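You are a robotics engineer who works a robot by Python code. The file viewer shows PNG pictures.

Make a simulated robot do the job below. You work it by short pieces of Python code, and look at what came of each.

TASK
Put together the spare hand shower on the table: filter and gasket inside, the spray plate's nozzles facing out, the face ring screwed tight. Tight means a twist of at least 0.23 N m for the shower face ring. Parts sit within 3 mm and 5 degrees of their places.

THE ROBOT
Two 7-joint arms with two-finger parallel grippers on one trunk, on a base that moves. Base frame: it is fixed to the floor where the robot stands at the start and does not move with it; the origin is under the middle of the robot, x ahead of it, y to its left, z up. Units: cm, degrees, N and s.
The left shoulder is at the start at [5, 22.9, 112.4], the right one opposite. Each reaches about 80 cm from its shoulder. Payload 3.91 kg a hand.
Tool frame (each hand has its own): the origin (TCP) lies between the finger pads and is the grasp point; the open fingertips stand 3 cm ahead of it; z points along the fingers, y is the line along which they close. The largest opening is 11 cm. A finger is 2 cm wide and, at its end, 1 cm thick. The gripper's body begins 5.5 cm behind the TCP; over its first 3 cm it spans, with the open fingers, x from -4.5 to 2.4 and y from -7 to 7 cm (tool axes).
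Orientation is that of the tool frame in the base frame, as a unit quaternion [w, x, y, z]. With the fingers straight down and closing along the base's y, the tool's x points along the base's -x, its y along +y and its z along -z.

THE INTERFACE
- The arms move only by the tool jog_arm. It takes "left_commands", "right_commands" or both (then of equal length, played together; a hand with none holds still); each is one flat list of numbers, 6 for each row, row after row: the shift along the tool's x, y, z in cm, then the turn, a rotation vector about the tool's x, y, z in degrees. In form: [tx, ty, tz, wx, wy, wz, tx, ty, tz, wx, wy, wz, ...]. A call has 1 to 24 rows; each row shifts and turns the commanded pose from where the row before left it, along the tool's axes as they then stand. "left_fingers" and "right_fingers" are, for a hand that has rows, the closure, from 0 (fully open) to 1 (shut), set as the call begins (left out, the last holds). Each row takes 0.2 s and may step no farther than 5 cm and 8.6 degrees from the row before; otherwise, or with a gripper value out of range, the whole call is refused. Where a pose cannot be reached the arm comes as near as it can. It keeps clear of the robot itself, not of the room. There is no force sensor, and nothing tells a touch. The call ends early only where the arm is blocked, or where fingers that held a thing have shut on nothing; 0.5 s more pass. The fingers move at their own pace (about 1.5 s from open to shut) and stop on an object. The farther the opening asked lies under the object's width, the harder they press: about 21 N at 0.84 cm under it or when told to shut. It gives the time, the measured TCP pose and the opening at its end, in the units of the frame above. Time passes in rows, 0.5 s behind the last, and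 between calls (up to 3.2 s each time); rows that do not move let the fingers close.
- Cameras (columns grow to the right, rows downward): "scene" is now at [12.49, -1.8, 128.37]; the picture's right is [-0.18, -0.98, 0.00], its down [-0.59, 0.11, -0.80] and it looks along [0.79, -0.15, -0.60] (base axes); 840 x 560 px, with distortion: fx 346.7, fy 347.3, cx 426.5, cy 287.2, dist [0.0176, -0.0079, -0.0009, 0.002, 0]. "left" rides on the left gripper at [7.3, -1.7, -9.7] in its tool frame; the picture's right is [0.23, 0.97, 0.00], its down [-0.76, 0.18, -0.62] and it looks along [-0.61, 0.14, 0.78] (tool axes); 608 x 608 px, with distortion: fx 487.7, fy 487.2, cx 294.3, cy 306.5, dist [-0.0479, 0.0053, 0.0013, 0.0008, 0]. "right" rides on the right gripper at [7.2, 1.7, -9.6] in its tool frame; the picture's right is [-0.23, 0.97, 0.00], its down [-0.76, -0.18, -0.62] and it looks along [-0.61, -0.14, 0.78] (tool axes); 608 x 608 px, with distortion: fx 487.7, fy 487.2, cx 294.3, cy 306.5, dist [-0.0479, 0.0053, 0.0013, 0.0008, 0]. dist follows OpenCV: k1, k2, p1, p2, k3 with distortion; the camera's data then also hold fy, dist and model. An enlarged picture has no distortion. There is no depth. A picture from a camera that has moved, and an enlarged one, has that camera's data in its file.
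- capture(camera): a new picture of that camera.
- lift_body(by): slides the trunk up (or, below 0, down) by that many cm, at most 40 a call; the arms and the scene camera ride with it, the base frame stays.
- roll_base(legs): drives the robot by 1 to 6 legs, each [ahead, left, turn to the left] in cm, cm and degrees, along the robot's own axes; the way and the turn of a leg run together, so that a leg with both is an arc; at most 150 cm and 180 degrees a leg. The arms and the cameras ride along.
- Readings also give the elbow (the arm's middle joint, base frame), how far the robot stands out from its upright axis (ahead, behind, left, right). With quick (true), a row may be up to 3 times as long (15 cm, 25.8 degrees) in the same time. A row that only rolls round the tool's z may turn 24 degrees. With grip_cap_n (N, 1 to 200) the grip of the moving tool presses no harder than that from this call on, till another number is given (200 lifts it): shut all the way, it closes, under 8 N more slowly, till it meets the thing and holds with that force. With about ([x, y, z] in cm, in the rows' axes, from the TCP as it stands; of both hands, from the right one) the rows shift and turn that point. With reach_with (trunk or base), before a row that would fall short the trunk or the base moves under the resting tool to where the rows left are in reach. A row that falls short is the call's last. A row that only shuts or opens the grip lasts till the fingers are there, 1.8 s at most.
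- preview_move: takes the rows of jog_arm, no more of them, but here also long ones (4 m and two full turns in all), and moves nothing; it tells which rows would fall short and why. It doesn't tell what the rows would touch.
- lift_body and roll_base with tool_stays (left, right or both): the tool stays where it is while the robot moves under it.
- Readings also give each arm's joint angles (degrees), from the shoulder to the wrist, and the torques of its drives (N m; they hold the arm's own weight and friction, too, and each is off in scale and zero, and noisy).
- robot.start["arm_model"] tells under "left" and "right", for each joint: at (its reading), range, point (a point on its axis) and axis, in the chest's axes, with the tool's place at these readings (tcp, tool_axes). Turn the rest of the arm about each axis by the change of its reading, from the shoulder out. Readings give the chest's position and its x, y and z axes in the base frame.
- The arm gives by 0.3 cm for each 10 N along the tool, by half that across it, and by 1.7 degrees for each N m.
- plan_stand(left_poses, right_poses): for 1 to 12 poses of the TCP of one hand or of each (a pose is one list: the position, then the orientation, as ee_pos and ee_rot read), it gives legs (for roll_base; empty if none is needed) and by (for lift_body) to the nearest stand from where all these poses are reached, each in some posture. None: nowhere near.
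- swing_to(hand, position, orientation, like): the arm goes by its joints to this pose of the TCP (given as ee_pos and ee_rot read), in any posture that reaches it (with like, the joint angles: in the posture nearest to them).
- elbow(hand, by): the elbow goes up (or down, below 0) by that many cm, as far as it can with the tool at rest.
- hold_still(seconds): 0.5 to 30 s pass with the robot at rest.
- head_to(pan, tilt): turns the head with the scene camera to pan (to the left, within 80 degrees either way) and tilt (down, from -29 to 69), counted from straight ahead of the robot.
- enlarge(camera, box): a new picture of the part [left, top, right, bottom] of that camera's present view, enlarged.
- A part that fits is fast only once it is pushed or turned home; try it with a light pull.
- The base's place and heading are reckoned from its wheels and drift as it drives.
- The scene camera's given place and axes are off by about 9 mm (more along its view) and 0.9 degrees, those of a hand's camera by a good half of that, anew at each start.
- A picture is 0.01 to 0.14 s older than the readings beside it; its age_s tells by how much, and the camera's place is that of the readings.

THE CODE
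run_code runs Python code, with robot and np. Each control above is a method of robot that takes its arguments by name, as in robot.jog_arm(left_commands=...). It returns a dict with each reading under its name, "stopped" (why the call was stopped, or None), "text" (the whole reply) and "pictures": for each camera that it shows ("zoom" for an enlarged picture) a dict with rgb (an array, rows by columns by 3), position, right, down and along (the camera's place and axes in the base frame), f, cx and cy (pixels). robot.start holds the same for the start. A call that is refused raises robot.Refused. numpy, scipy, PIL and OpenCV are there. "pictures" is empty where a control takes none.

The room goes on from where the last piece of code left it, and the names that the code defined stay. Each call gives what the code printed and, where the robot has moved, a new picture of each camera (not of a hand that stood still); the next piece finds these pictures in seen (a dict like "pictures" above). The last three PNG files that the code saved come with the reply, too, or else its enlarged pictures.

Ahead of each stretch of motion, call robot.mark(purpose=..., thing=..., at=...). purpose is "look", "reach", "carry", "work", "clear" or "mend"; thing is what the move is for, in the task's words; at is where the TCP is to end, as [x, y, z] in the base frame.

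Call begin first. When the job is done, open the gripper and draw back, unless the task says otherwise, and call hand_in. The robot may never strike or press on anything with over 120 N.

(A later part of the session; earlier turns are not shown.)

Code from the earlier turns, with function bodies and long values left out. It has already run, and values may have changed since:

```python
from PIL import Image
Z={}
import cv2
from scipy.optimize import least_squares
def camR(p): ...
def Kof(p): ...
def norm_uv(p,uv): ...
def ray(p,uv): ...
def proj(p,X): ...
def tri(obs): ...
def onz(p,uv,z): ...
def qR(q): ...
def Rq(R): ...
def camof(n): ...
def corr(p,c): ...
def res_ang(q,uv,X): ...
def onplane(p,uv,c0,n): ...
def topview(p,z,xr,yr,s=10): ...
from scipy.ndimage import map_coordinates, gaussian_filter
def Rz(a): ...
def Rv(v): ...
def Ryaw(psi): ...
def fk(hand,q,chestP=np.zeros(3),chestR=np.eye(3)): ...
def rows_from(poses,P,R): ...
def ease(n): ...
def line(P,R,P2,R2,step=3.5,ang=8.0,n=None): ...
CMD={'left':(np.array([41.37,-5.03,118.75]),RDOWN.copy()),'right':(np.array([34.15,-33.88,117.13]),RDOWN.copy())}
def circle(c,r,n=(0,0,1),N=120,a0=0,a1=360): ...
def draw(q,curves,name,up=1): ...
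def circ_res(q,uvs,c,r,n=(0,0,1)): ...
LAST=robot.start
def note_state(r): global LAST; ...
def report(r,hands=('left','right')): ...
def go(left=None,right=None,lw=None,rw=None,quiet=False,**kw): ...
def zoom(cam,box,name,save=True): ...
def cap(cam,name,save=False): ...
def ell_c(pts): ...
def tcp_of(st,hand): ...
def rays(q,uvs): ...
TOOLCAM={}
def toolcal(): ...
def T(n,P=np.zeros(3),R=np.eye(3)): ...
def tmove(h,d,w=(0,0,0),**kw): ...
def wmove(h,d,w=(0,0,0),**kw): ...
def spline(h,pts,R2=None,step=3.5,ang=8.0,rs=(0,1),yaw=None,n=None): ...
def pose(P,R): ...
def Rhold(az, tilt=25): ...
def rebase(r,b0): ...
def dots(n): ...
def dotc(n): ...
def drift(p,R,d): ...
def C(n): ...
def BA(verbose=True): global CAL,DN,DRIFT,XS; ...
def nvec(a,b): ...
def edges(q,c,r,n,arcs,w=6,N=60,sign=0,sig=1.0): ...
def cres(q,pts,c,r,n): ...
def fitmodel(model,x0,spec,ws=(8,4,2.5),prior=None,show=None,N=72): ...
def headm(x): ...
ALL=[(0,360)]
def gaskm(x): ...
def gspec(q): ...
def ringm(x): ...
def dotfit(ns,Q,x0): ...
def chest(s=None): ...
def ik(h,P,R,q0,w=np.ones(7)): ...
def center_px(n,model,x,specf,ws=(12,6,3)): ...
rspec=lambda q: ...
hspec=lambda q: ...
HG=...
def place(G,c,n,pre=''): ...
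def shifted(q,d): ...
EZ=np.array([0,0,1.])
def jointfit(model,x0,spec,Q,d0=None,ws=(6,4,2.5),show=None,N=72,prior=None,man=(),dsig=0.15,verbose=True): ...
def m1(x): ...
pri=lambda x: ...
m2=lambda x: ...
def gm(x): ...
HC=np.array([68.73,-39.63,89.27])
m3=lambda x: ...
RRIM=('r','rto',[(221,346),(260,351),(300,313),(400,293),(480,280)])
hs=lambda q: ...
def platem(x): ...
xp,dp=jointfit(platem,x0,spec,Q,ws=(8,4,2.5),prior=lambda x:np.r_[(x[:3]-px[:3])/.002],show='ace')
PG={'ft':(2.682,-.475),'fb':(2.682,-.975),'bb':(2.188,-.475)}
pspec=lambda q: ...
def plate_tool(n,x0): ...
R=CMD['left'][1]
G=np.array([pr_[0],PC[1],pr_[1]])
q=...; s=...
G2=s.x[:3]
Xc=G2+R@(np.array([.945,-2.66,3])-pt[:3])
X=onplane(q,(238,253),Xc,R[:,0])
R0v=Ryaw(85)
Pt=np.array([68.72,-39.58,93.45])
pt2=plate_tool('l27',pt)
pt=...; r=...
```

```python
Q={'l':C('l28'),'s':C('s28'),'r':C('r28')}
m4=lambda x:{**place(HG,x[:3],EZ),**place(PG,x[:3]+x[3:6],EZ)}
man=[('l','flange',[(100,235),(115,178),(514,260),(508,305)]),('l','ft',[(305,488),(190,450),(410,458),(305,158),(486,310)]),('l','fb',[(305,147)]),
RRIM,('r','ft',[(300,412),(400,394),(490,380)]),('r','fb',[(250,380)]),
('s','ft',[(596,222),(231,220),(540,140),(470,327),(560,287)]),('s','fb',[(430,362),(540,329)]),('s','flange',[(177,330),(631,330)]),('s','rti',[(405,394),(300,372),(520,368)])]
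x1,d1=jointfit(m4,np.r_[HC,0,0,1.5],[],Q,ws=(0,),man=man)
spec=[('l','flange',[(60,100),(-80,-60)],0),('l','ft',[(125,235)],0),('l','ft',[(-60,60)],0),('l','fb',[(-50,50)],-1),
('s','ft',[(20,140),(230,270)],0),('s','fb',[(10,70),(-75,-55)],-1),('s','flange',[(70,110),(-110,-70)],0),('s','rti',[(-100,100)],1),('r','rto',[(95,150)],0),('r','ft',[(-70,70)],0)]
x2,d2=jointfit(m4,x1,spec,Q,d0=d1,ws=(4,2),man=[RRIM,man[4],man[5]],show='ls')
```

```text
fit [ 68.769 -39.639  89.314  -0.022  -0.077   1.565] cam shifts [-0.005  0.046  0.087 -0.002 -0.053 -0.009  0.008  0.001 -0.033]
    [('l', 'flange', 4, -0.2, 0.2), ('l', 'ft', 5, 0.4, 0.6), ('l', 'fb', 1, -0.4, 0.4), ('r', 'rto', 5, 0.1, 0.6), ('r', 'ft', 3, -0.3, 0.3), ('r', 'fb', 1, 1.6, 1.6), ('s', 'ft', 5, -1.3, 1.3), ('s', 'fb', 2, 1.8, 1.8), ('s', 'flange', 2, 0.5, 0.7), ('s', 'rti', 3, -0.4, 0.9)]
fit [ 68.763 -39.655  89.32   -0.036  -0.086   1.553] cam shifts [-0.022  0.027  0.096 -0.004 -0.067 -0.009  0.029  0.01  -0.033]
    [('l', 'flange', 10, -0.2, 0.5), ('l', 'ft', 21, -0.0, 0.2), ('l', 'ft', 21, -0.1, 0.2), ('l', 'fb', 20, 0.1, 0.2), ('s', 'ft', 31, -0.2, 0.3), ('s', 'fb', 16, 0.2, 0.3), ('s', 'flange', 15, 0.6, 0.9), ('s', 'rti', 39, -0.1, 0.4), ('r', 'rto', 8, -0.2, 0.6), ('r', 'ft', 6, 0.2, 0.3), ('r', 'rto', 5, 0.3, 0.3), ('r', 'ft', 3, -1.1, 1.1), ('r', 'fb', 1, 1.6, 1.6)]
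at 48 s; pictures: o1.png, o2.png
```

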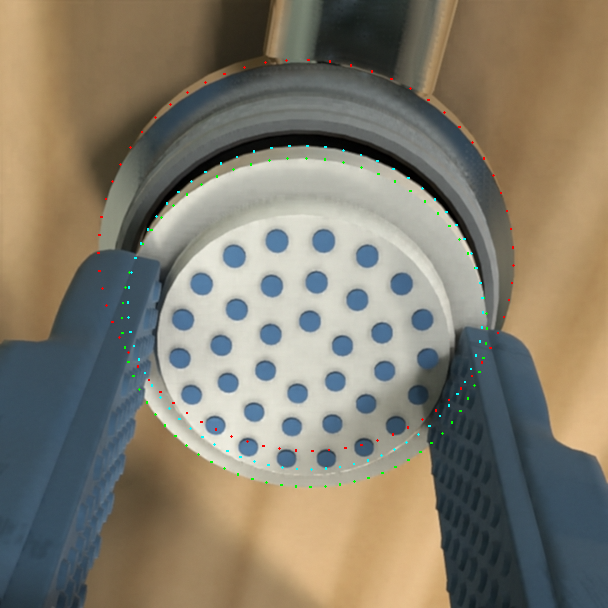

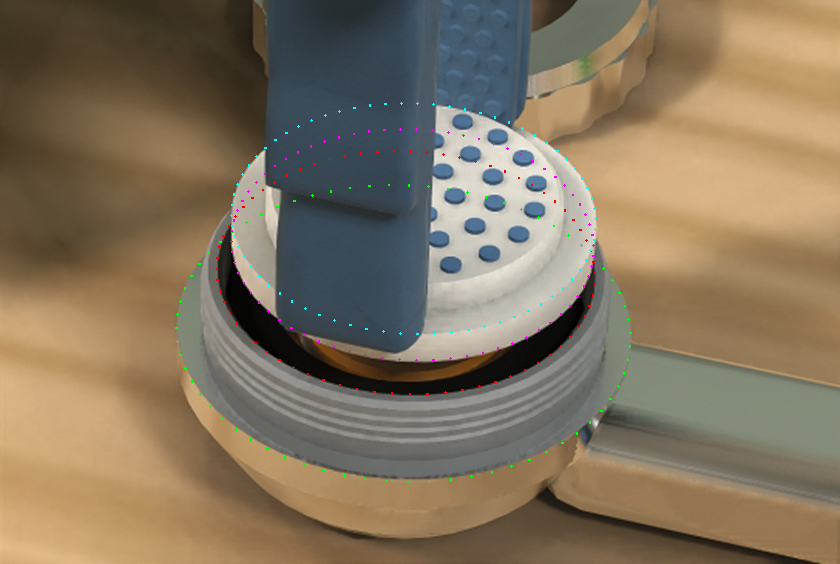

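```python
P,R=CMD['left']
r=go(left=[(P+[.02,.08,-z],R) for z in(.2,.4,.55,.7,.83,.93)])
zoom('left',[130,50,430,350],'l29')
zoom('scene',[405,250,480,300],'s29')
zoom('right',[250,305,380,435],'r29')
pt=plate_tool('l29',pt2)
```

```text
st 29 t 49.6 stopped None chest [13.72, -48.98, 112.26] base [14.0, -49.1, -13.4]
  left [ 68.82 -39.39  92.35] err [ 0.08  0.11 -0.17] rot err [ 0.07  -0.246  0.056] w 4.3 
    q [103.6, 40.4, -111.3, 88.8, -79.4, 77.9, -36.3] tq [12.92, -0.97, 5.77, -1.51, -0.15, 0.02, -0.07] elbow [51.84, -15.52, 117.36]
  right [ 67.51 -55.35  89.26] err [-0.014  0.054  0.046] rot err [ 0.08   0.119 -0.086] w 2.67 
    q [91.6, 9.8, -110.1, 62.4, -43.2, 51.7, 114.7] tq [18.02, -0.11, 7.01, -1.02, 0.5, -0.26, 0.02] elbow [42.61, -83.1, 112.37]
36 dots [ 0.054 -0.003  2.747 -0.064  0.328] 0.008877964055613374
fit [ 0.066 -0.001  2.754 -0.212  0.261] | [('ft', 29, 0.16), ('fb', 11, 1.23), ('ft', 24, 0.15)]
at 50 s; pictures: scene, left, l29.png, s29.png, r29.png
```

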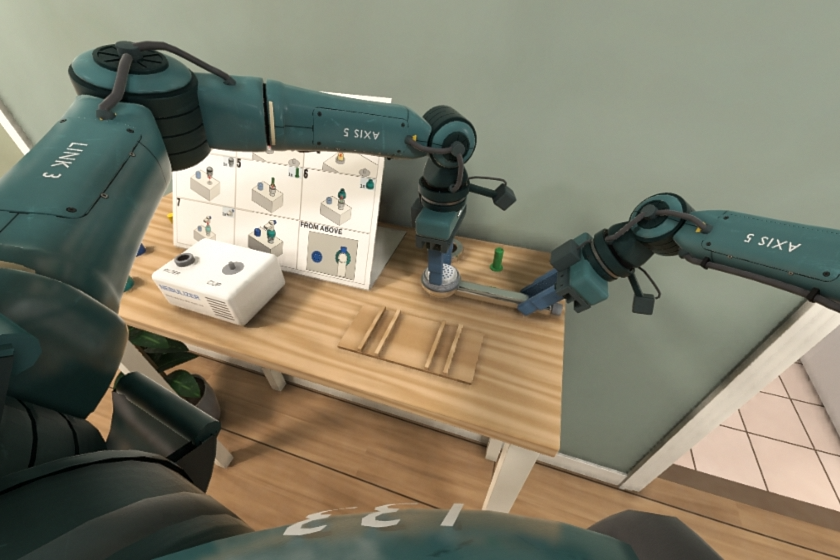

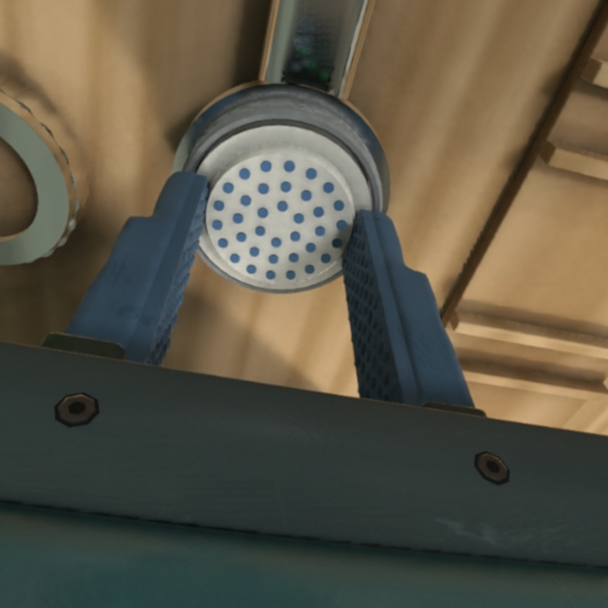

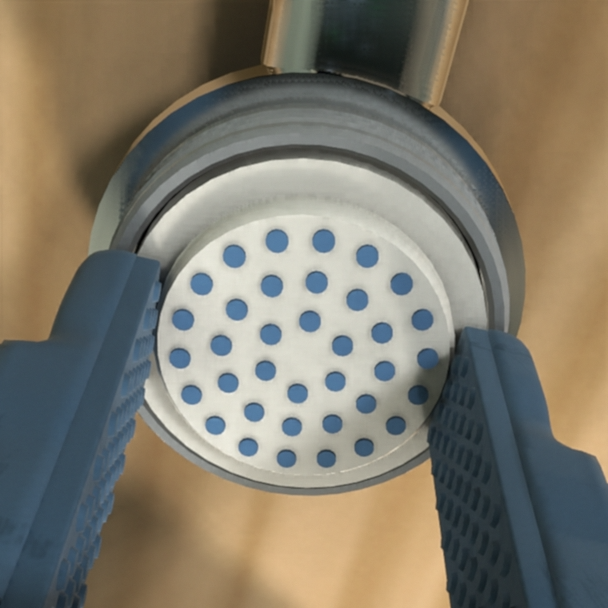

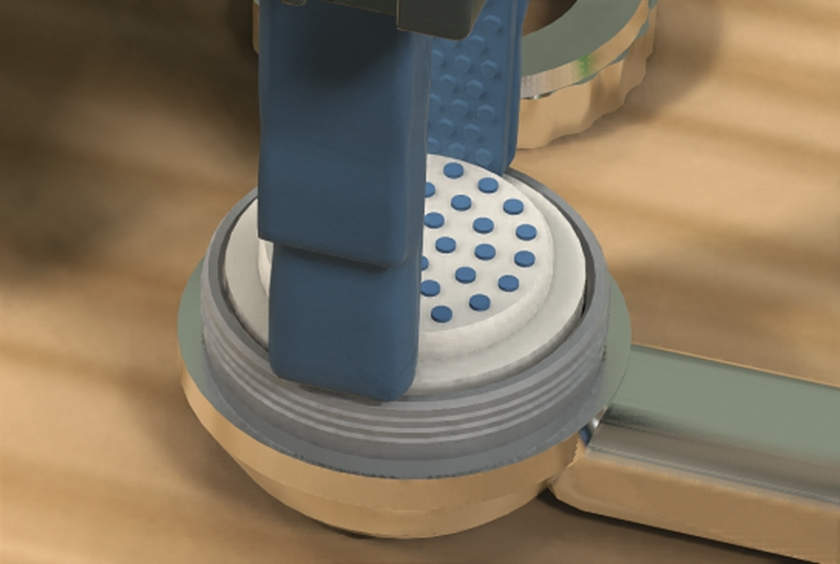

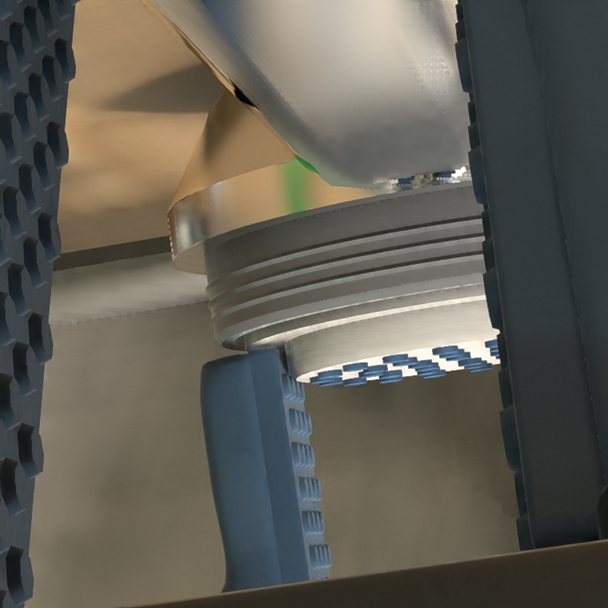

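```python
robot.mark(purpose='work',thing='spray plate pressed onto the gasket',at=[68.74,-39.5,92.37])
r=go(left=wmove('left',[0,0,-.15],n=1),quiet=True)
zoom('right',[250,305,380,435],'r30',save=False)
robot.mark(purpose='clear',thing='spray plate',at=[68.74,-39.5,93.5])
P,R=CMD['left']
r=go(left=[(P+[0,0,z],R) for z in(.05,.1,.15,.6,1.2)],lw=8.0)
zoom('right',[250,305,380,435],'r31')
zoom('left',[130,50,430,350],'l31')
zoom('scene',[470,400,680,540],'s31_floor')
print(plate_tool('l31',pt2+[0,0,1.1,0,0]))
```

```text
st 31 t 52.1 stopped None chest [13.73, -49.04, 112.36] base [14.0, -49.1, -13.4]
  left [ 68.85 -39.44  93.52] err [ 0.11  0.06 -0.05] rot err [ 0.063 -0.409 -0.028] w 8.01 
    q [105.2, 40.3, -111.9, 89.0, -78.4, 78.2, -36.3] tq [13.5, -0.83, 5.56, -0.82, 0.04, 0.11, -0.04] elbow [51.62, -15.28, 118.13]
  right [ 67.49 -55.35  89.26] err [-0.034  0.054  0.046] rot err [ 0.181  0.065 -0.191] w 2.67 
    q [91.5, 9.8, -110.1, 62.3, -43.2, 51.7, 114.5] tq [18.4, 0.12, 6.9, -0.86, 0.4, -0.38, -0.01] elbow [42.61, -83.1, 112.37]
36 dots [ 0.077  0.117  3.785 -0.083  0.345] 0.0008729701275163504
fit [ 0.089  0.116  3.782 -0.197  0.279] | [('ft', 32, 0.11), ('fb', 21, 0.74), ('ft', 24, 0.22)]
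[ 0.089  0.116  3.782 -0.197  0.279]
at 52 s; pictures: scene, left, r31.png, l31.png, s31_floor.png
```

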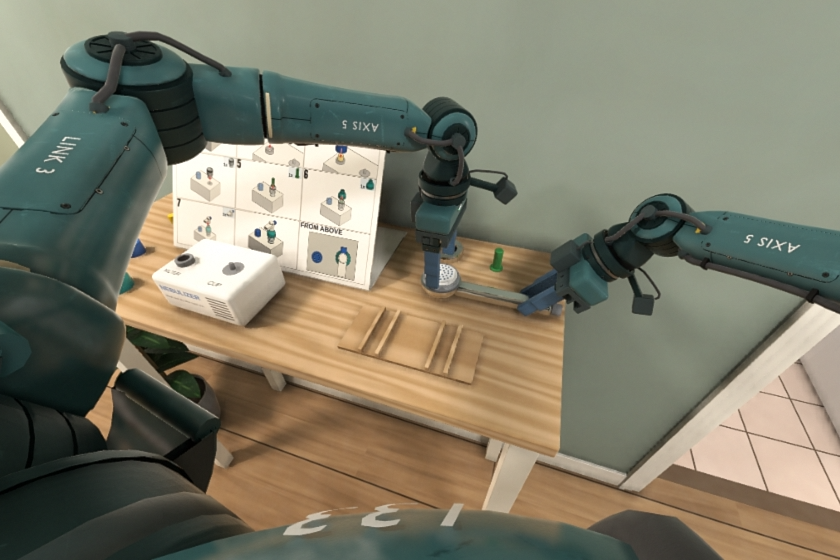

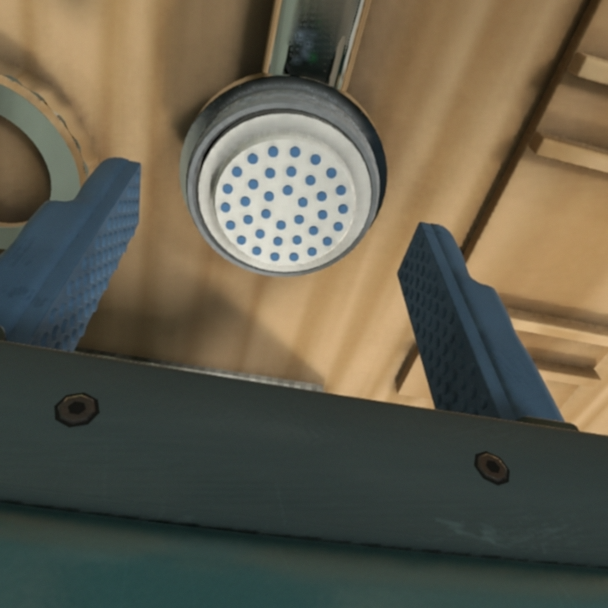

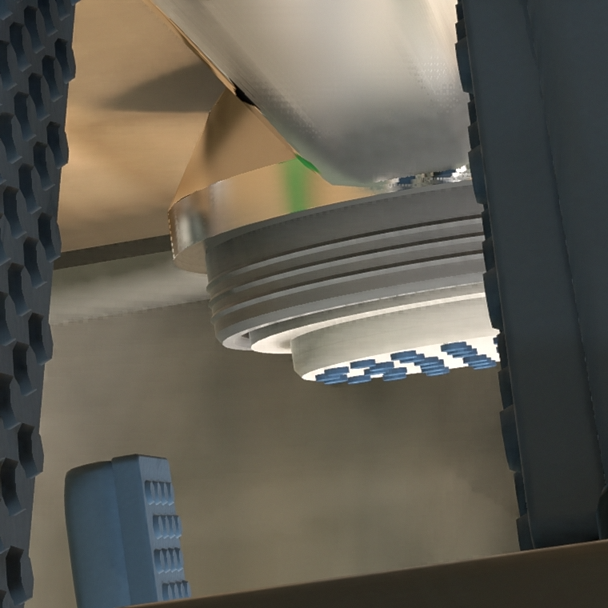

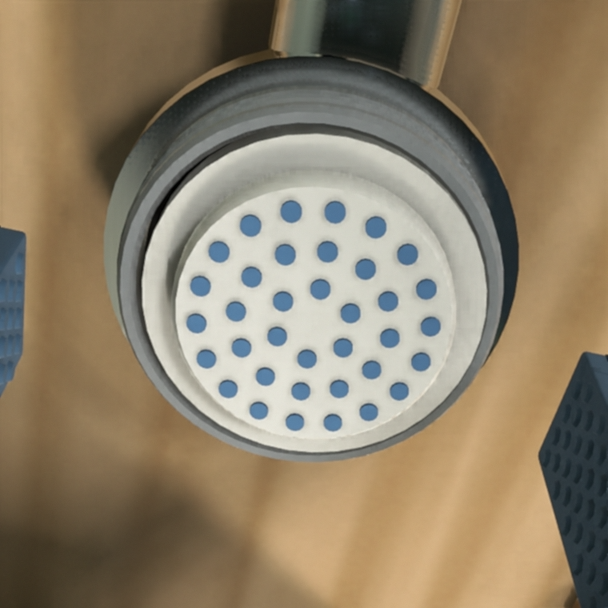

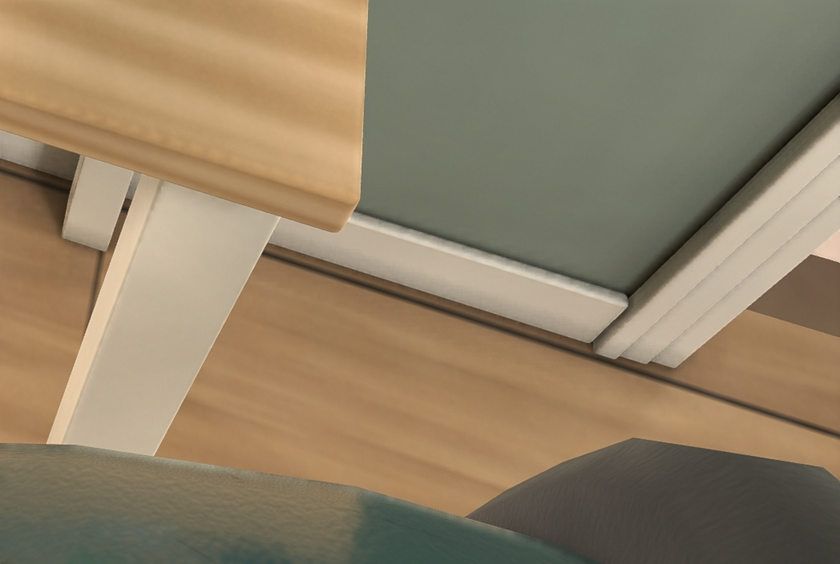

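```python
q=C('s31_floor');nt=np.array([np.cos(np.radians(-4.6)),np.sin(np.radians(-4.6)),0])
for nm,uv in [('base',(590,343)),('base',(400,283)),('base',(275,245)),('base',(0,158)),('leg',(62,238)),('leg',(107,251))]:
    X=onz(q,uv,0);print(nm,X,X@nt)
print('table back',np.array([85.7,-34.29,0])@nt,'ring',XS['ringc']@nt)
q=C('s1_hand');P1,R1=tcp_of(1,'left')
for uv in[(553,252),(545,228),(530,283),(490,268)]:
    X=onplane(q,uv,P1+R1@np.array([0,-1.5,0]),R1[:,1]);print(R1.T@(X-P1))
RC=XS['ringc'].copy()
for psi in(85,40):
    P=CMD['left'][0];Pt=RC+[0,0,4.2]
    pl=spline('left',[Pt+[-3,0,3.5],Pt+[0,0,2],Pt],Ryaw(psi),step=2);print(len(pl),robot.preview_move(left_commands=rows_from(pl+[(RC+[0,0,2],Ryaw(psi))],*CMD['left']))['text'])
qq,e=ik('left',RC+[0,0,2],Ryaw(85),np.array(LAST['left_joint angles']));print(qq,e,fk('left',qq,*chest())[2])
```

```text
base [ 80.828 -99.746   0.   ] 88.56760436420514
base [ 81.975 -84.68    0.   ] 88.5021504919789
base [ 82.64  -74.277   0.   ] 88.33044009234384
base [ 84.504 -49.895   0.   ] 88.23293633319402
leg [ 78.811 -56.19    0.   ] 83.06304673722353
leg [ 78.651 -60.109   0.   ] 83.2179303537282
table back 88.17397099893697 ring 81.94431462097505
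[  9.765  -1.5   -11.073]
[  9.748  -1.5   -12.379]
[ 8.124 -1.5   -9.389]
[  6.416  -1.5   -10.313]
8 every row is in reach
8 every row is in reach
[  94.702   27.407 -110.106   53.132  -75.66    78.341  -58.149] 0.002629502301658704 [[ 22.394 -34.178 112.36 ]
 [ 23.88  -27.912 112.36 ]
 [ 32.876 -25.643 113.032]
 [ 54.374 -22.19  114.004]
 [ 63.138 -26.347 112.544]
 [ 79.126 -38.331 108.427]
 [ 79.126 -38.331 102.927]]
at 52 s; pictures: scene
```

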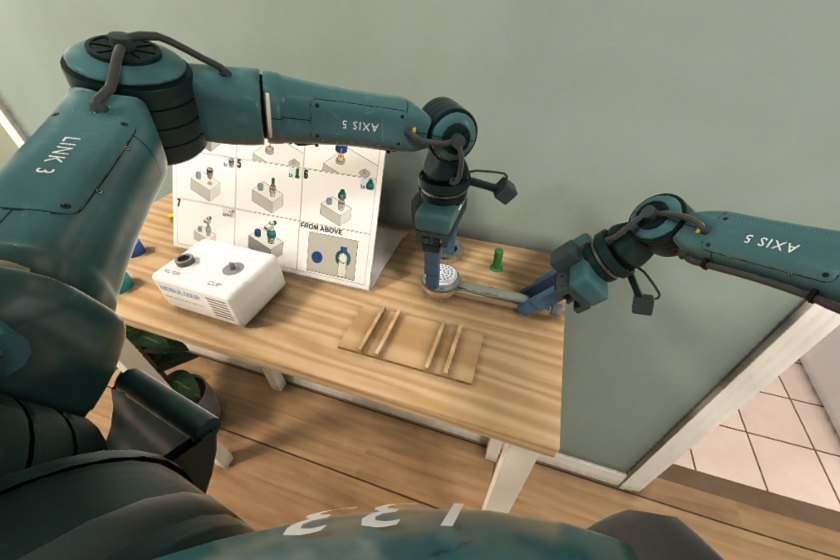

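```python
P=CMD['left'][0];Pt=RC+[0,0,4.1]
pl=spline('left',[[75,-38.8,94.6],[RC[0],RC[1],95.2],[RC[0],RC[1],94],Pt],Ryaw(85),step=1.8)
for p,_ in pl:
    assert p[2]-3.1>90.2 or p[0]-5.3>72.5,p
robot.mark(purpose='reach',thing='face ring',at=[float(v) for v in RC+[0,0,2.0]])
r=go(left=pl,lw=8.2)
zoom('left',[110,40,450,380],'l32')
zoom('scene',[340,80,560,300],'s32')
RG={'rt':(3.29,0),'ri':(2.265,0)}
rt=fitmodel(lambda x:place(RG,x[:3],-nvec(x[3],x[4])),[0,0,4.1,0,0],rspec(T('l32')),ws=(12,6,3,2),show=[(T('l32'),'o1')])
```

```text
st 32 t 54.3 stopped None chest [13.73, -49.04, 112.36] base [14.0, -49.1, -13.4]
  left [ 79.22 -38.31  91.38] err [ 0.095  0.021 -0.147] rot err [ 0.063 -0.409 -0.028] w 8.3 
    q [96.4, 27.8, -109.1, 53.6, -76.0, 80.3, -58.0] tq [15.37, 0.1, 4.19, -1.86, -0.11, -0.08, -0.09] elbow [54.25, -22.21, 115.02]
  right [ 67.5  -55.35  89.27] err [-0.024  0.054  0.056] rot err [ 0.181  0.065 -0.191] w 2.67 
    q [91.5, 9.8, -110.1, 62.3, -43.2, 51.7, 114.6] tq [18.1, -0.4, 6.94, -1.2, 0.43, -0.35, -0.04] elbow [42.61, -83.1, 112.37]
fit [ 0.002 -0.012  4.24  -0.273  0.32 ] | [('rt', 65, 0.27), ('ri', 69, 0.27)]
at 54 s; pictures: scene, left, l32.png, s32.png, o1.png
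```

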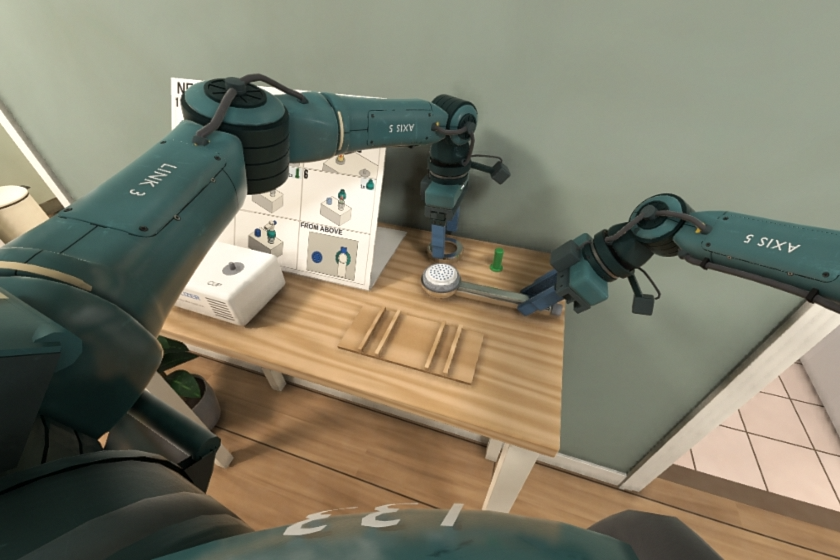

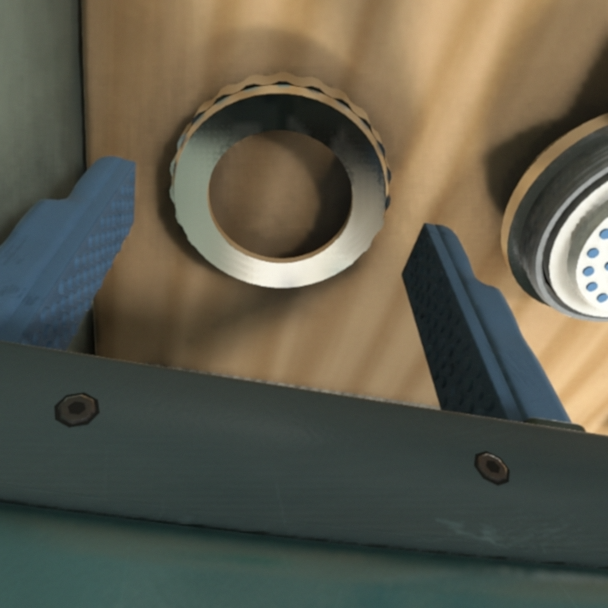

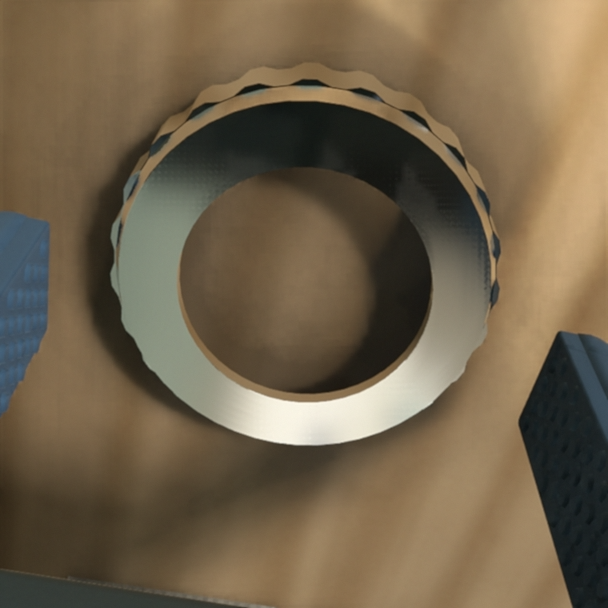

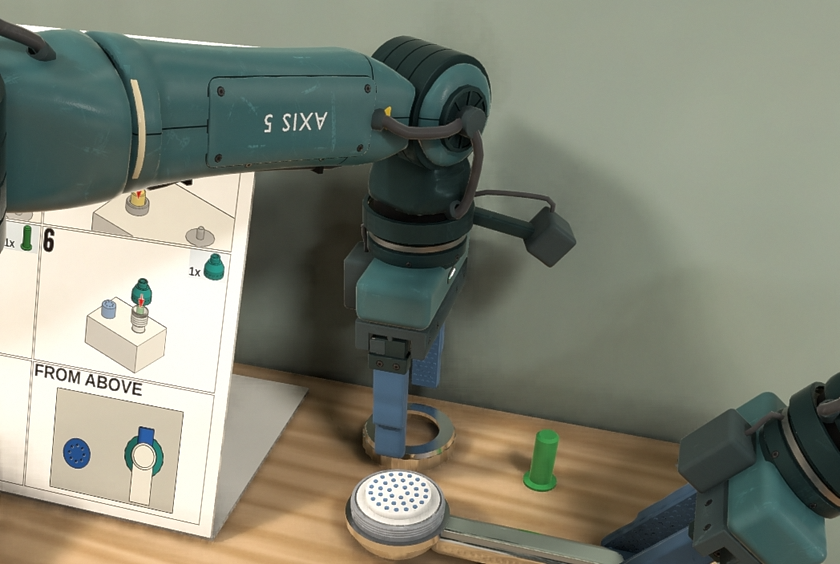

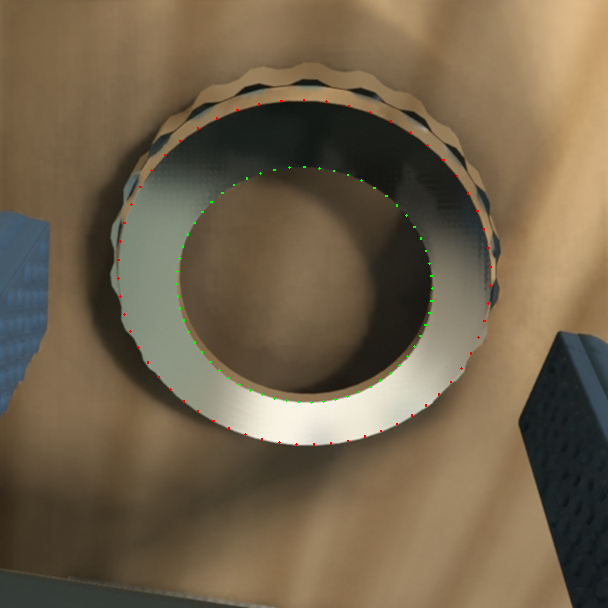

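```python
fo=[('l_f1',(293,84),10.99,1,-1),('l_f1',(303,287),10.99,-1,-1),('l_f2',(135,66),10.99,1,1),('l_f2',(51,229),10.99,-1,1),('l24a',(240,141),5.32,1,-1),('l24b',(345,138),5.32,1,1),('l24b',(224,466),5.32,-1,1),('l3_filt',(165,145),3.07,1,-1),('l3_filt',(471,210),3.07,1,1),('l32',(49,222),8.3,1,-1),('l32',(561,331),8.3,1,1),('l32',(519,424),8.3,-1,1)]
def f(x): return np.concatenate([res_ang(T(n),uv,np.array([x[0]+sx*x[3],x[1]+sy*(w/2+x[4]),x[2]])) for n,uv,w,sx,sy in fo])*1000
s=least_squares(f,[0,0,3,.95,0]);print(s.x,s.fun.round(1));AXT=s.x[:3]
q=T('l32');th=np.radians(np.arange(0,360,.5));rr=np.linspace(3.1,3.9,80)
XX=rt[:3]+np.stack([np.outer(rr,np.cos(th)),np.outer(rr,np.sin(th)),np.full((80,720),.3)],-1)
uv=proj(q,XX).reshape(80,720,2).astype(np.float32);im=cv2.remap(q['rgb'],uv[...,0],uv[...,1],cv2.INTER_CUBIC);im=cv2.resize(im,(1440,240));im[:,[360,1080]]=[255,0,0];Image.fromarray(im).save('c.png')
```

```text
[-0.137  0.014  3.228  0.967  0.096] [ 0.5 -1.6 -0.6 -0.6  1.   0.4 -0.4  2.1  0.2 -0.1  0.9  1.4  0.7 -0.7  0.1 -0.8 -0.1  0.1  0.4 -0.3 -1.9  1.4 -1.  -1. ]
at 54 s; pictures: c.png
```

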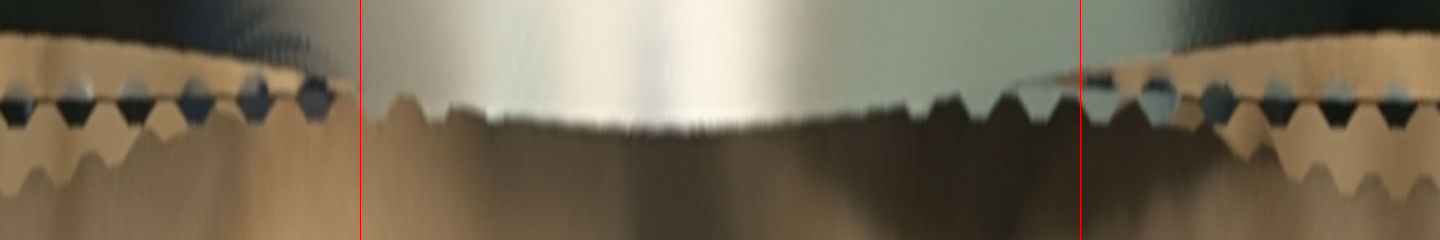

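```python
TOOLCAM['left']=(TOOLCAM['left'][0]+np.array([.137,-.014,-.228]),TOOLCAM['left'][1])
P,R=CMD['left'];CMD['left']=(P,R@Rv([.36,.08,0]));R=CMD['left'][1]
Pt=P+R@np.array([.139,-.026,4.01])+[0,0,1.9]
r=go(left=line(P,R,Pt,Ryaw(88.5),n=4))
zoom('left',[110,60,450,400],'l33',save=False)
rt=fitmodel(lambda x:place(RG,x[:3],-nvec(x[3],x[4])),[0,0,1.9,0,0],rspec(T('l33')),ws=(12,6,3,2))
if np.abs(rt[:2]).max()<.09 and abs(rt[2]-1.9)<.15:
    r=go(left=[CMD['left']],lw=0,grip_cap_n=9)
    zoom('left',[110,60,450,400],'l34')
    rt=fitmodel(lambda x:place(RG,x[:3],-nvec(x[3],x[4])),rt,rspec(T('l34')),ws=(8,4,2))
zoom('scene',[400,225,490,285],'s34')
```

```text
st 33 t 55.4 stopped None chest [13.74, -49.04, 112.36] base [14.0, -49.1, -13.4]
  left [ 79.25 -38.44  89.24] err [ 0.087  0.039 -0.177] rot err [-0.002 -0.162 -0.121] w 8.3 
    q [94.3, 27.1, -109.4, 52.5, -76.2, 78.6, -55.0] tq [15.41, -1.1, 3.97, -1.56, -0.15, -0.04, -0.09] elbow [54.59, -22.57, 114.01]
  right [ 67.5  -55.35  89.27] err [-0.024  0.054  0.056] rot err [ 0.181  0.065 -0.191] w 2.67 
    q [91.5, 9.8, -110.1, 62.3, -43.2, 51.7, 114.6] tq [18.12, 0.11, 7.0, -0.94, 0.44, -0.33, -0.01] elbow [42.61, -83.1, 112.37]
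fit [ 0.013 -0.011  1.969 -0.319 -0.002] | [('rt', 66, 0.25), ('ri', 70, 0.28)]
st 34 t 56.8 stopped None chest [13.74, -49.04, 112.36] base [14.0, -49.1, -13.4]
  left [ 79.27 -38.44  89.23] err [ 0.107  0.039 -0.187] rot err [-0.002 -0.162 -0.121] w 6.99 
    q [94.3, 27.1, -109.3, 52.3, -76.2, 78.6, -55.0] tq [15.42, -0.46, 4.4, -1.56, -0.1, 0.13, -0.1] elbow [54.51, -22.59, 113.74]
  right [ 67.5  -55.35  89.27] err [-0.024  0.054  0.056] rot err [ 0.181  0.065 -0.191] w 2.67 
    q [91.5, 9.8, -110.1, 62.3, -43.2, 51.7, 114.6] tq [18.25, -0.09, 6.99, -0.82, 0.41, -0.35, 0.0] elbow [42.61, -83.1, 112.37]
fit [ 0.016 -0.018  1.97  -0.42  -0.025] | [('rt', 66, 0.25), ('ri', 70, 0.42)]
at 57 s; pictures: scene, left, l34.png, s34.png
```

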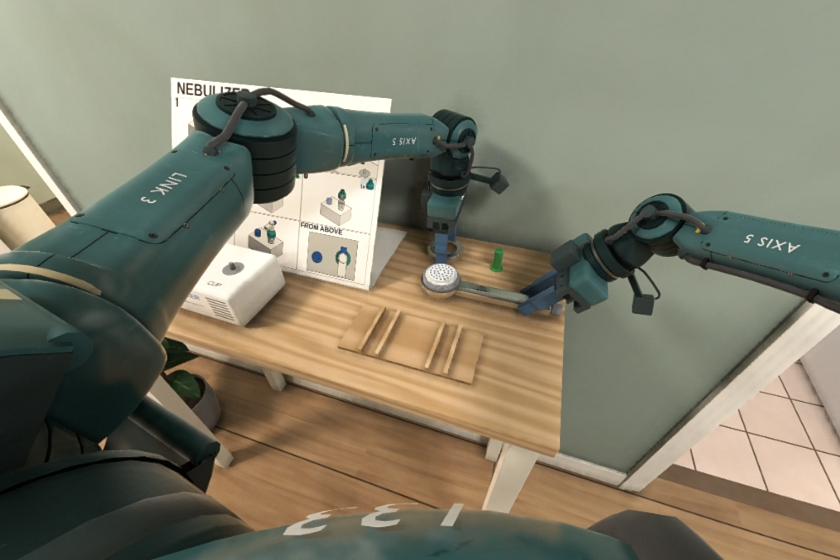

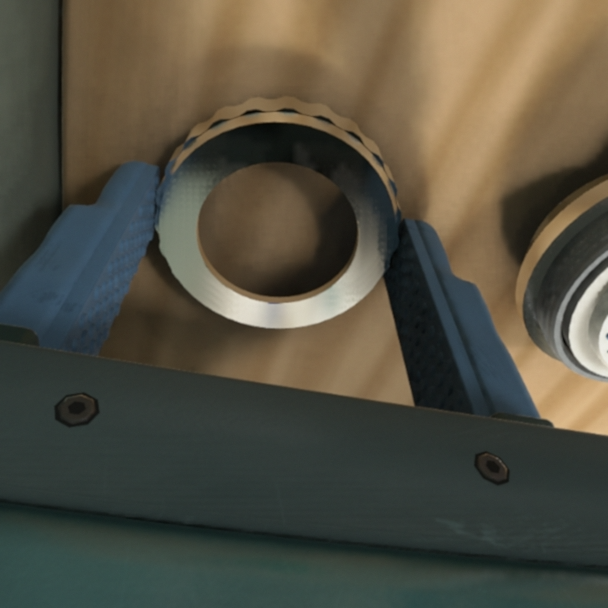

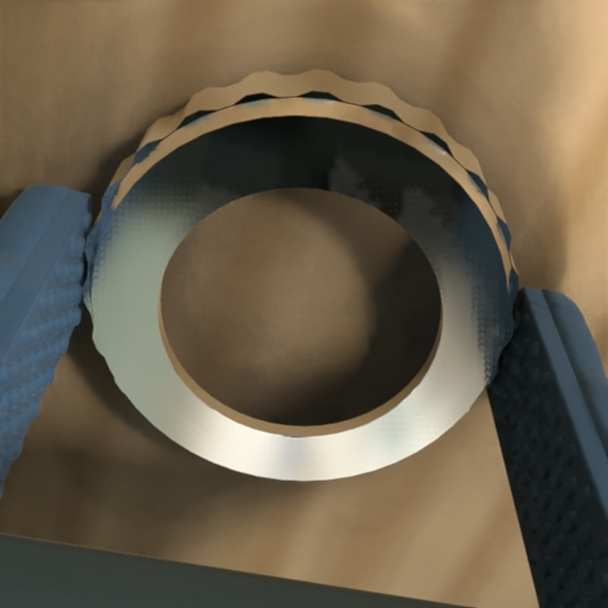

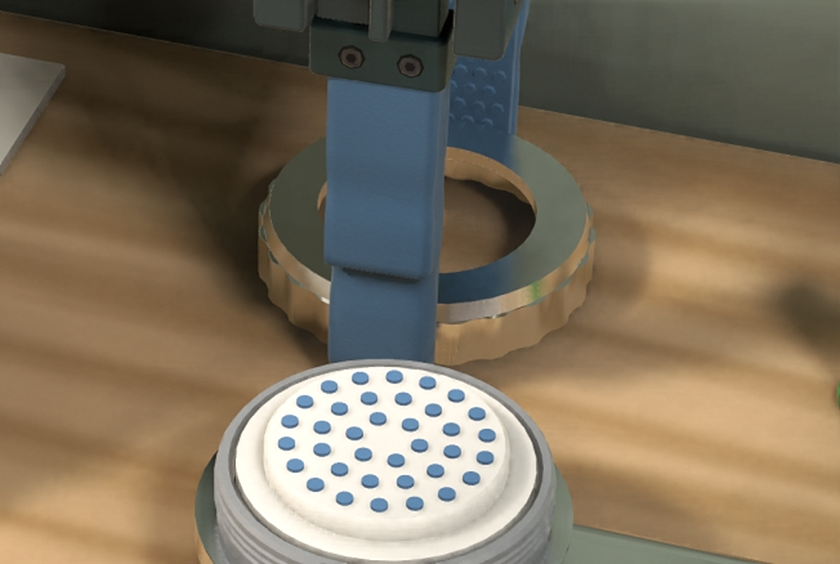

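```python
P,R=CMD['left'];Pt=np.array([68.67,-39.70,93.3])
from scipy.interpolate import PchipInterpolator as PI
k=np.arange(1,25);zz=PI([0,1,4,7,12,24],[P[2],P[2]+.6,93.7,94.8,94.8,Pt[2]])(k);ss=PI([0,3.5,5,9,13,24],[0,0,.1,.65,1,1])(k);yy=88.5+np.cumsum(np.r_[0,2,6,[8.5]*20,5])
pl=[(np.r_[(P+(Pt-P)*s)[:2],z],Ryaw(y)) for s,z,y in zip(ss,zz,yy)]
OUT=np.array([[9.9,-3.2,-11],[9.9,0,-11],[9.9,-3.2,-12.5],[8.3,-3,-9.3],[8.3,0,-9.3]]+[[sx*2.5,sy*6.1,z] for sx in(1,-1) for sy in(1,-1) for z in(-5.5,-10)]+[[-4.6,sy*2.5,z] for sy in(1,-1) for z in(-5.5,-10)])
A_,B_=np.array([64.8,-27.8,86.4]),np.array([80,-28.9,112.2])
def clear(p,R):
    X=p+OUT@R.T;t=np.clip((X-A_)@(B_-A_)/np.sum((B_-A_)**2),0,1)
    return 89.9-(X@nt).max(),np.linalg.norm(X-(A_+np.outer(t,B_-A_)),axis=1).min()
cl=np.array([clear(*p) for p in pl]);print(cl.min(0),yy[-1]);print(np.array([p for p,_ in pl])[:8])
pv=robot.preview_move(left_commands=rows_from(pl,P,R))['text'];print(pv)
assert cl.min()>1.3 and pv.startswith('every')
robot.mark(purpose='carry',thing='face ring onto the shower head',at=[68.67,-39.70,92.1])
r=go(left=pl);PSI=yy[-1]
zoom('left',[110,60,450,400],'l35')
zoom('scene',[400,240,490,300],'s35')
zoom('right',[250,305,380,435],'r35')
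rt=fitmodel(lambda x:place(RG,x[:3],-nvec(x[3],x[4])),rt,rspec(T('l35')),ws=(4,2))
print([l for l in r['text'].split('\n') if 'allow' in l])
```

```text
[1.438 2.851] 271.5
[[ 79.163 -38.479  90.017]
 [ 79.163 -38.479  91.185]
 [ 79.163 -38.479  92.664]
 [ 78.991 -38.499  93.7  ]
 [ 78.114 -38.601  94.236]
 [ 76.919 -38.74   94.64 ]
 [ 75.342 -38.924  94.8  ]
 [ 73.708 -39.114  94.8  ]]
every row is in reach
st 35 t 61.9 stopped None chest [13.66, -49.13, 112.34] base [14.0, -49.1, -13.4]
  left [ 68.82 -39.52  93.16] err [ 0.15  0.18 -0.14] rot err [ 0.     0.    -0.123] w 6.98 
    q [114.0, 35.8, -126.5, 88.5, -68.8, 69.9, 147.4] tq [13.15, -1.53, 5.08, -2.1, 0.0, 0.08, -0.06] elbow [51.3, -17.42, 121.49]
  right [ 67.51 -55.35  89.26] err [-0.014  0.054  0.046] rot err [ 0.181  0.065 -0.191] w 2.67 
    q [91.5, 9.8, -110.1, 62.3, -43.2, 51.6, 114.5] tq [18.26, -0.35, 6.78, -1.1, 0.38, -0.29, -0.02] elbow [42.37, -82.83, 112.54]
fit [ 0.021 -0.016  1.965 -0.324 -0.056] | [('rt', 62, 0.27), ('ri', 63, 0.39)]
["left joints allow a turn about the tool's z of: [320.0, -30.0]"]
at 62 s; pictures: scene, left, l35.png, s35.png, r35.png
```

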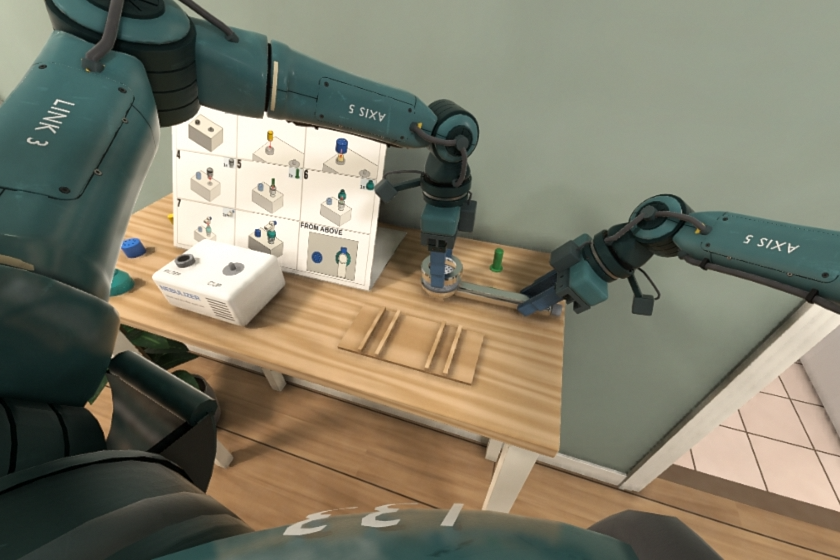

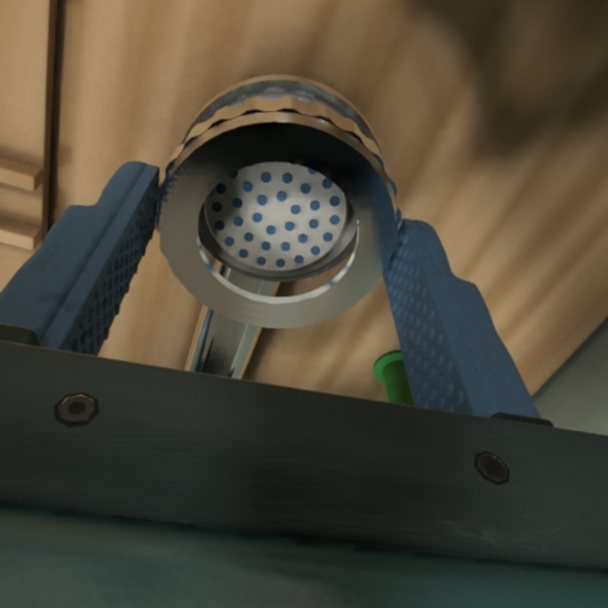

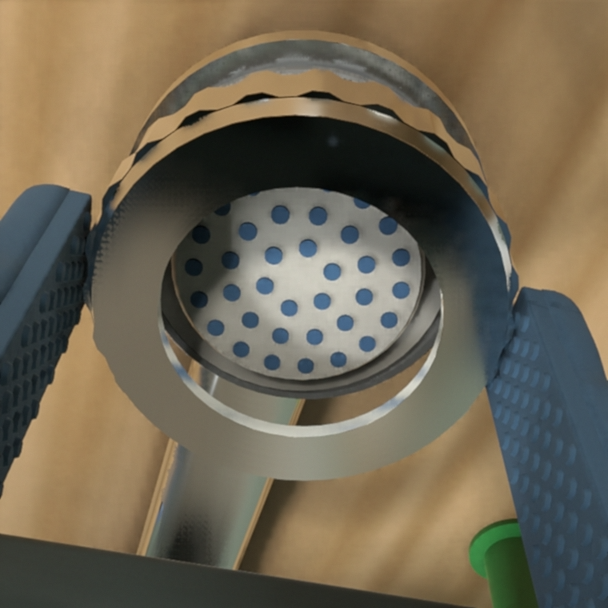

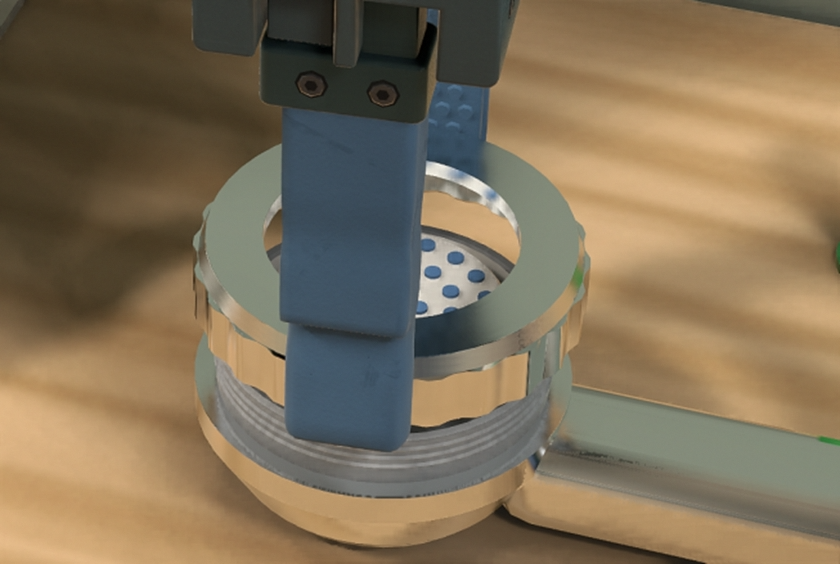

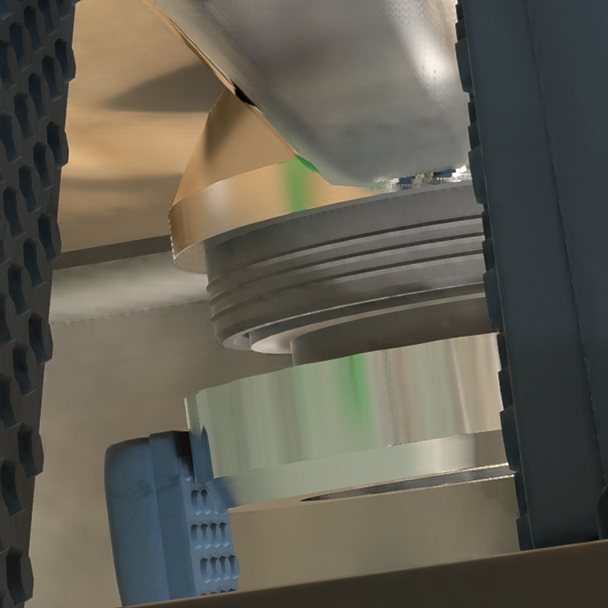

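```python
def dots_tool(n,x0,lim=1.95):
    q=T(n);im=gaussian_filter(Z[n]['rgb'].astype(float),(1,1,0));m=((im[...,2]-im[...,0])/(im[...,2]+im[...,0]+5)>.13).astype(np.uint8)
    k,lab,st_,cen=cv2.connectedComponentsWithStats(m);a=st_[1:,4];ok=(a>60)&(a<900)
    c=cen[1:];D=rays(q,c);X=q['position']+D*((x0[2]-q['position'][2])/D[:,2])[:,None];ok&=np.linalg.norm(X[:,:2]-x0[:2],axis=1)<2.1
    Xr=q['position']+D*((rt[2]-q['position'][2])/D[:,2])[:,None];ok&=np.linalg.norm(Xr[:,:2]-rt[:2],axis=1)<lim+.1
    D=D[ok]
    def f(x):
        n_=nvec(x[3],x[4]);X=q['position']+D*(((x[:3]-q['position'])@n_)/(D@n_))[:,None];rr=np.linalg.norm(X-x[:3],axis=1)
        return rr-np.clip(np.round(rr/.6),1,3)*.597
    best=min((least_squares(f,np.array(x0)+[dx,dy,0,0,0],loss='soft_l1',f_scale=.005) for dx in(-.2,0,.2) for dy in(-.1,.1)),key=lambda s:s.cost);print(len(D),'dots',best.x,round(np.std(best.fun),4));return best.x
dt=dots_tool('l35',[0,0,3.4,0,0])
Q={'l':C('l35'),'s':C('s35'),'r':C('r35')}
RG2={'rt':(3.29,0),'rri':(2.265,0),'rb':(3.48,-1.4)}
m5=lambda x:{**place(HG,x[:3],EZ),**place(RG2,x[:3]+x[3:6],EZ)}
man=[('l','rto',[(300,399),(230,384),(370,388)]),('l','rt',[(300,481),(300,116),(135,405),(465,415)]),('l','rri',[(300,187),(158,315),(443,315),(300,437)]),
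RRIM,('r','rt',[(240,511),(350,498),(500,478)]),
('s','rt',[(205,245),(578,245),(500,152),(440,353),(530,323)]),('s','rri',[(521,240),(263,240)]),('s','flange',[(194,378),(573,378),(385,499)])]
x1,d1=jointfit(m5,np.r_[HC,0,0,2.0],[],Q,ws=(0,),man=man)
spec=[('l','rto',[(140,220)],0),('l','rt',ALL,0),('l','rri',ALL,0),('s','rt',[(15,140),(225,315)],0),('s','rri',[(20,150),(245,290)],0),('s','flange',[(-105,-30),(-30,50),(70,95)],0),('r','rto',[(95,130)],0),('r','rt',[(110,190)],0)]
x2,d2=jointfit(m5,x1,spec,Q,d0=d1,ws=(4,2),man=[RRIM])
q=shifted(Q['r'],d2['r']);draw(q,[circle(*v,N=90) for k,v in m5(x2).items() if k in('rto','rt','rri','rb','flange')],'o1')
q=shifted(Q['s'],d2['s']);draw(q,[circle(*v,N=90) for k,v in m5(x2).items() if k in('rto','rt','rri','rb','flange')],'o2')
print('plate rel ring, world',CMD['left'][1]@(dt[:3]-rt[:3]))
```

```text
29 dots [ 0.091 -0.116  3.348 -0.116 -0.182] 0.0013
fit [ 68.878 -39.687  89.233   0.03   -0.016   2.03 ] cam shifts [-0.15   0.087  0.128  0.    -0.088 -0.     0.135  0.    -0.128]
    [('l', 'rto', 3, 0.1, 0.4), ('l', 'rt', 4, -0.6, 0.7), ('l', 'rri', 4, -0.3, 0.5), ('r', 'rto', 5, 0.2, 0.7), ('r', 'rt', 3, 0.1, 0.1), ('s', 'rt', 5, -0.6, 1.0), ('s', 'rri', 2, 0.2, 0.3), ('s', 'flange', 3, 0.7, 2.1)]
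fit [ 68.905 -39.739  89.261  -0.002  -0.061   1.995] cam shifts [-0.147  0.02   0.18  -0.    -0.179 -0.001  0.208  0.019 -0.113]
    [('l', 'rto', 16, 0.2, 0.2), ('l', 'rt', 64, -0.2, 0.3), ('l', 'rri', 65, 0.4, 0.4), ('s', 'rt', 42, -0.1, 0.3), ('s', 'rri', 28, 0.1, 0.3), ('s', 'flange', 35, -0.0, 0.3), ('r', 'rto', 5, 0.1, 0.3), ('r', 'rt', 10, 0.3, 0.5), ('r', 'rto', 5, 0.7, 0.7)]
plate rel ring, world [-0.102  0.068 -1.384]
at 62 s; pictures: o1.png, o2.png
```

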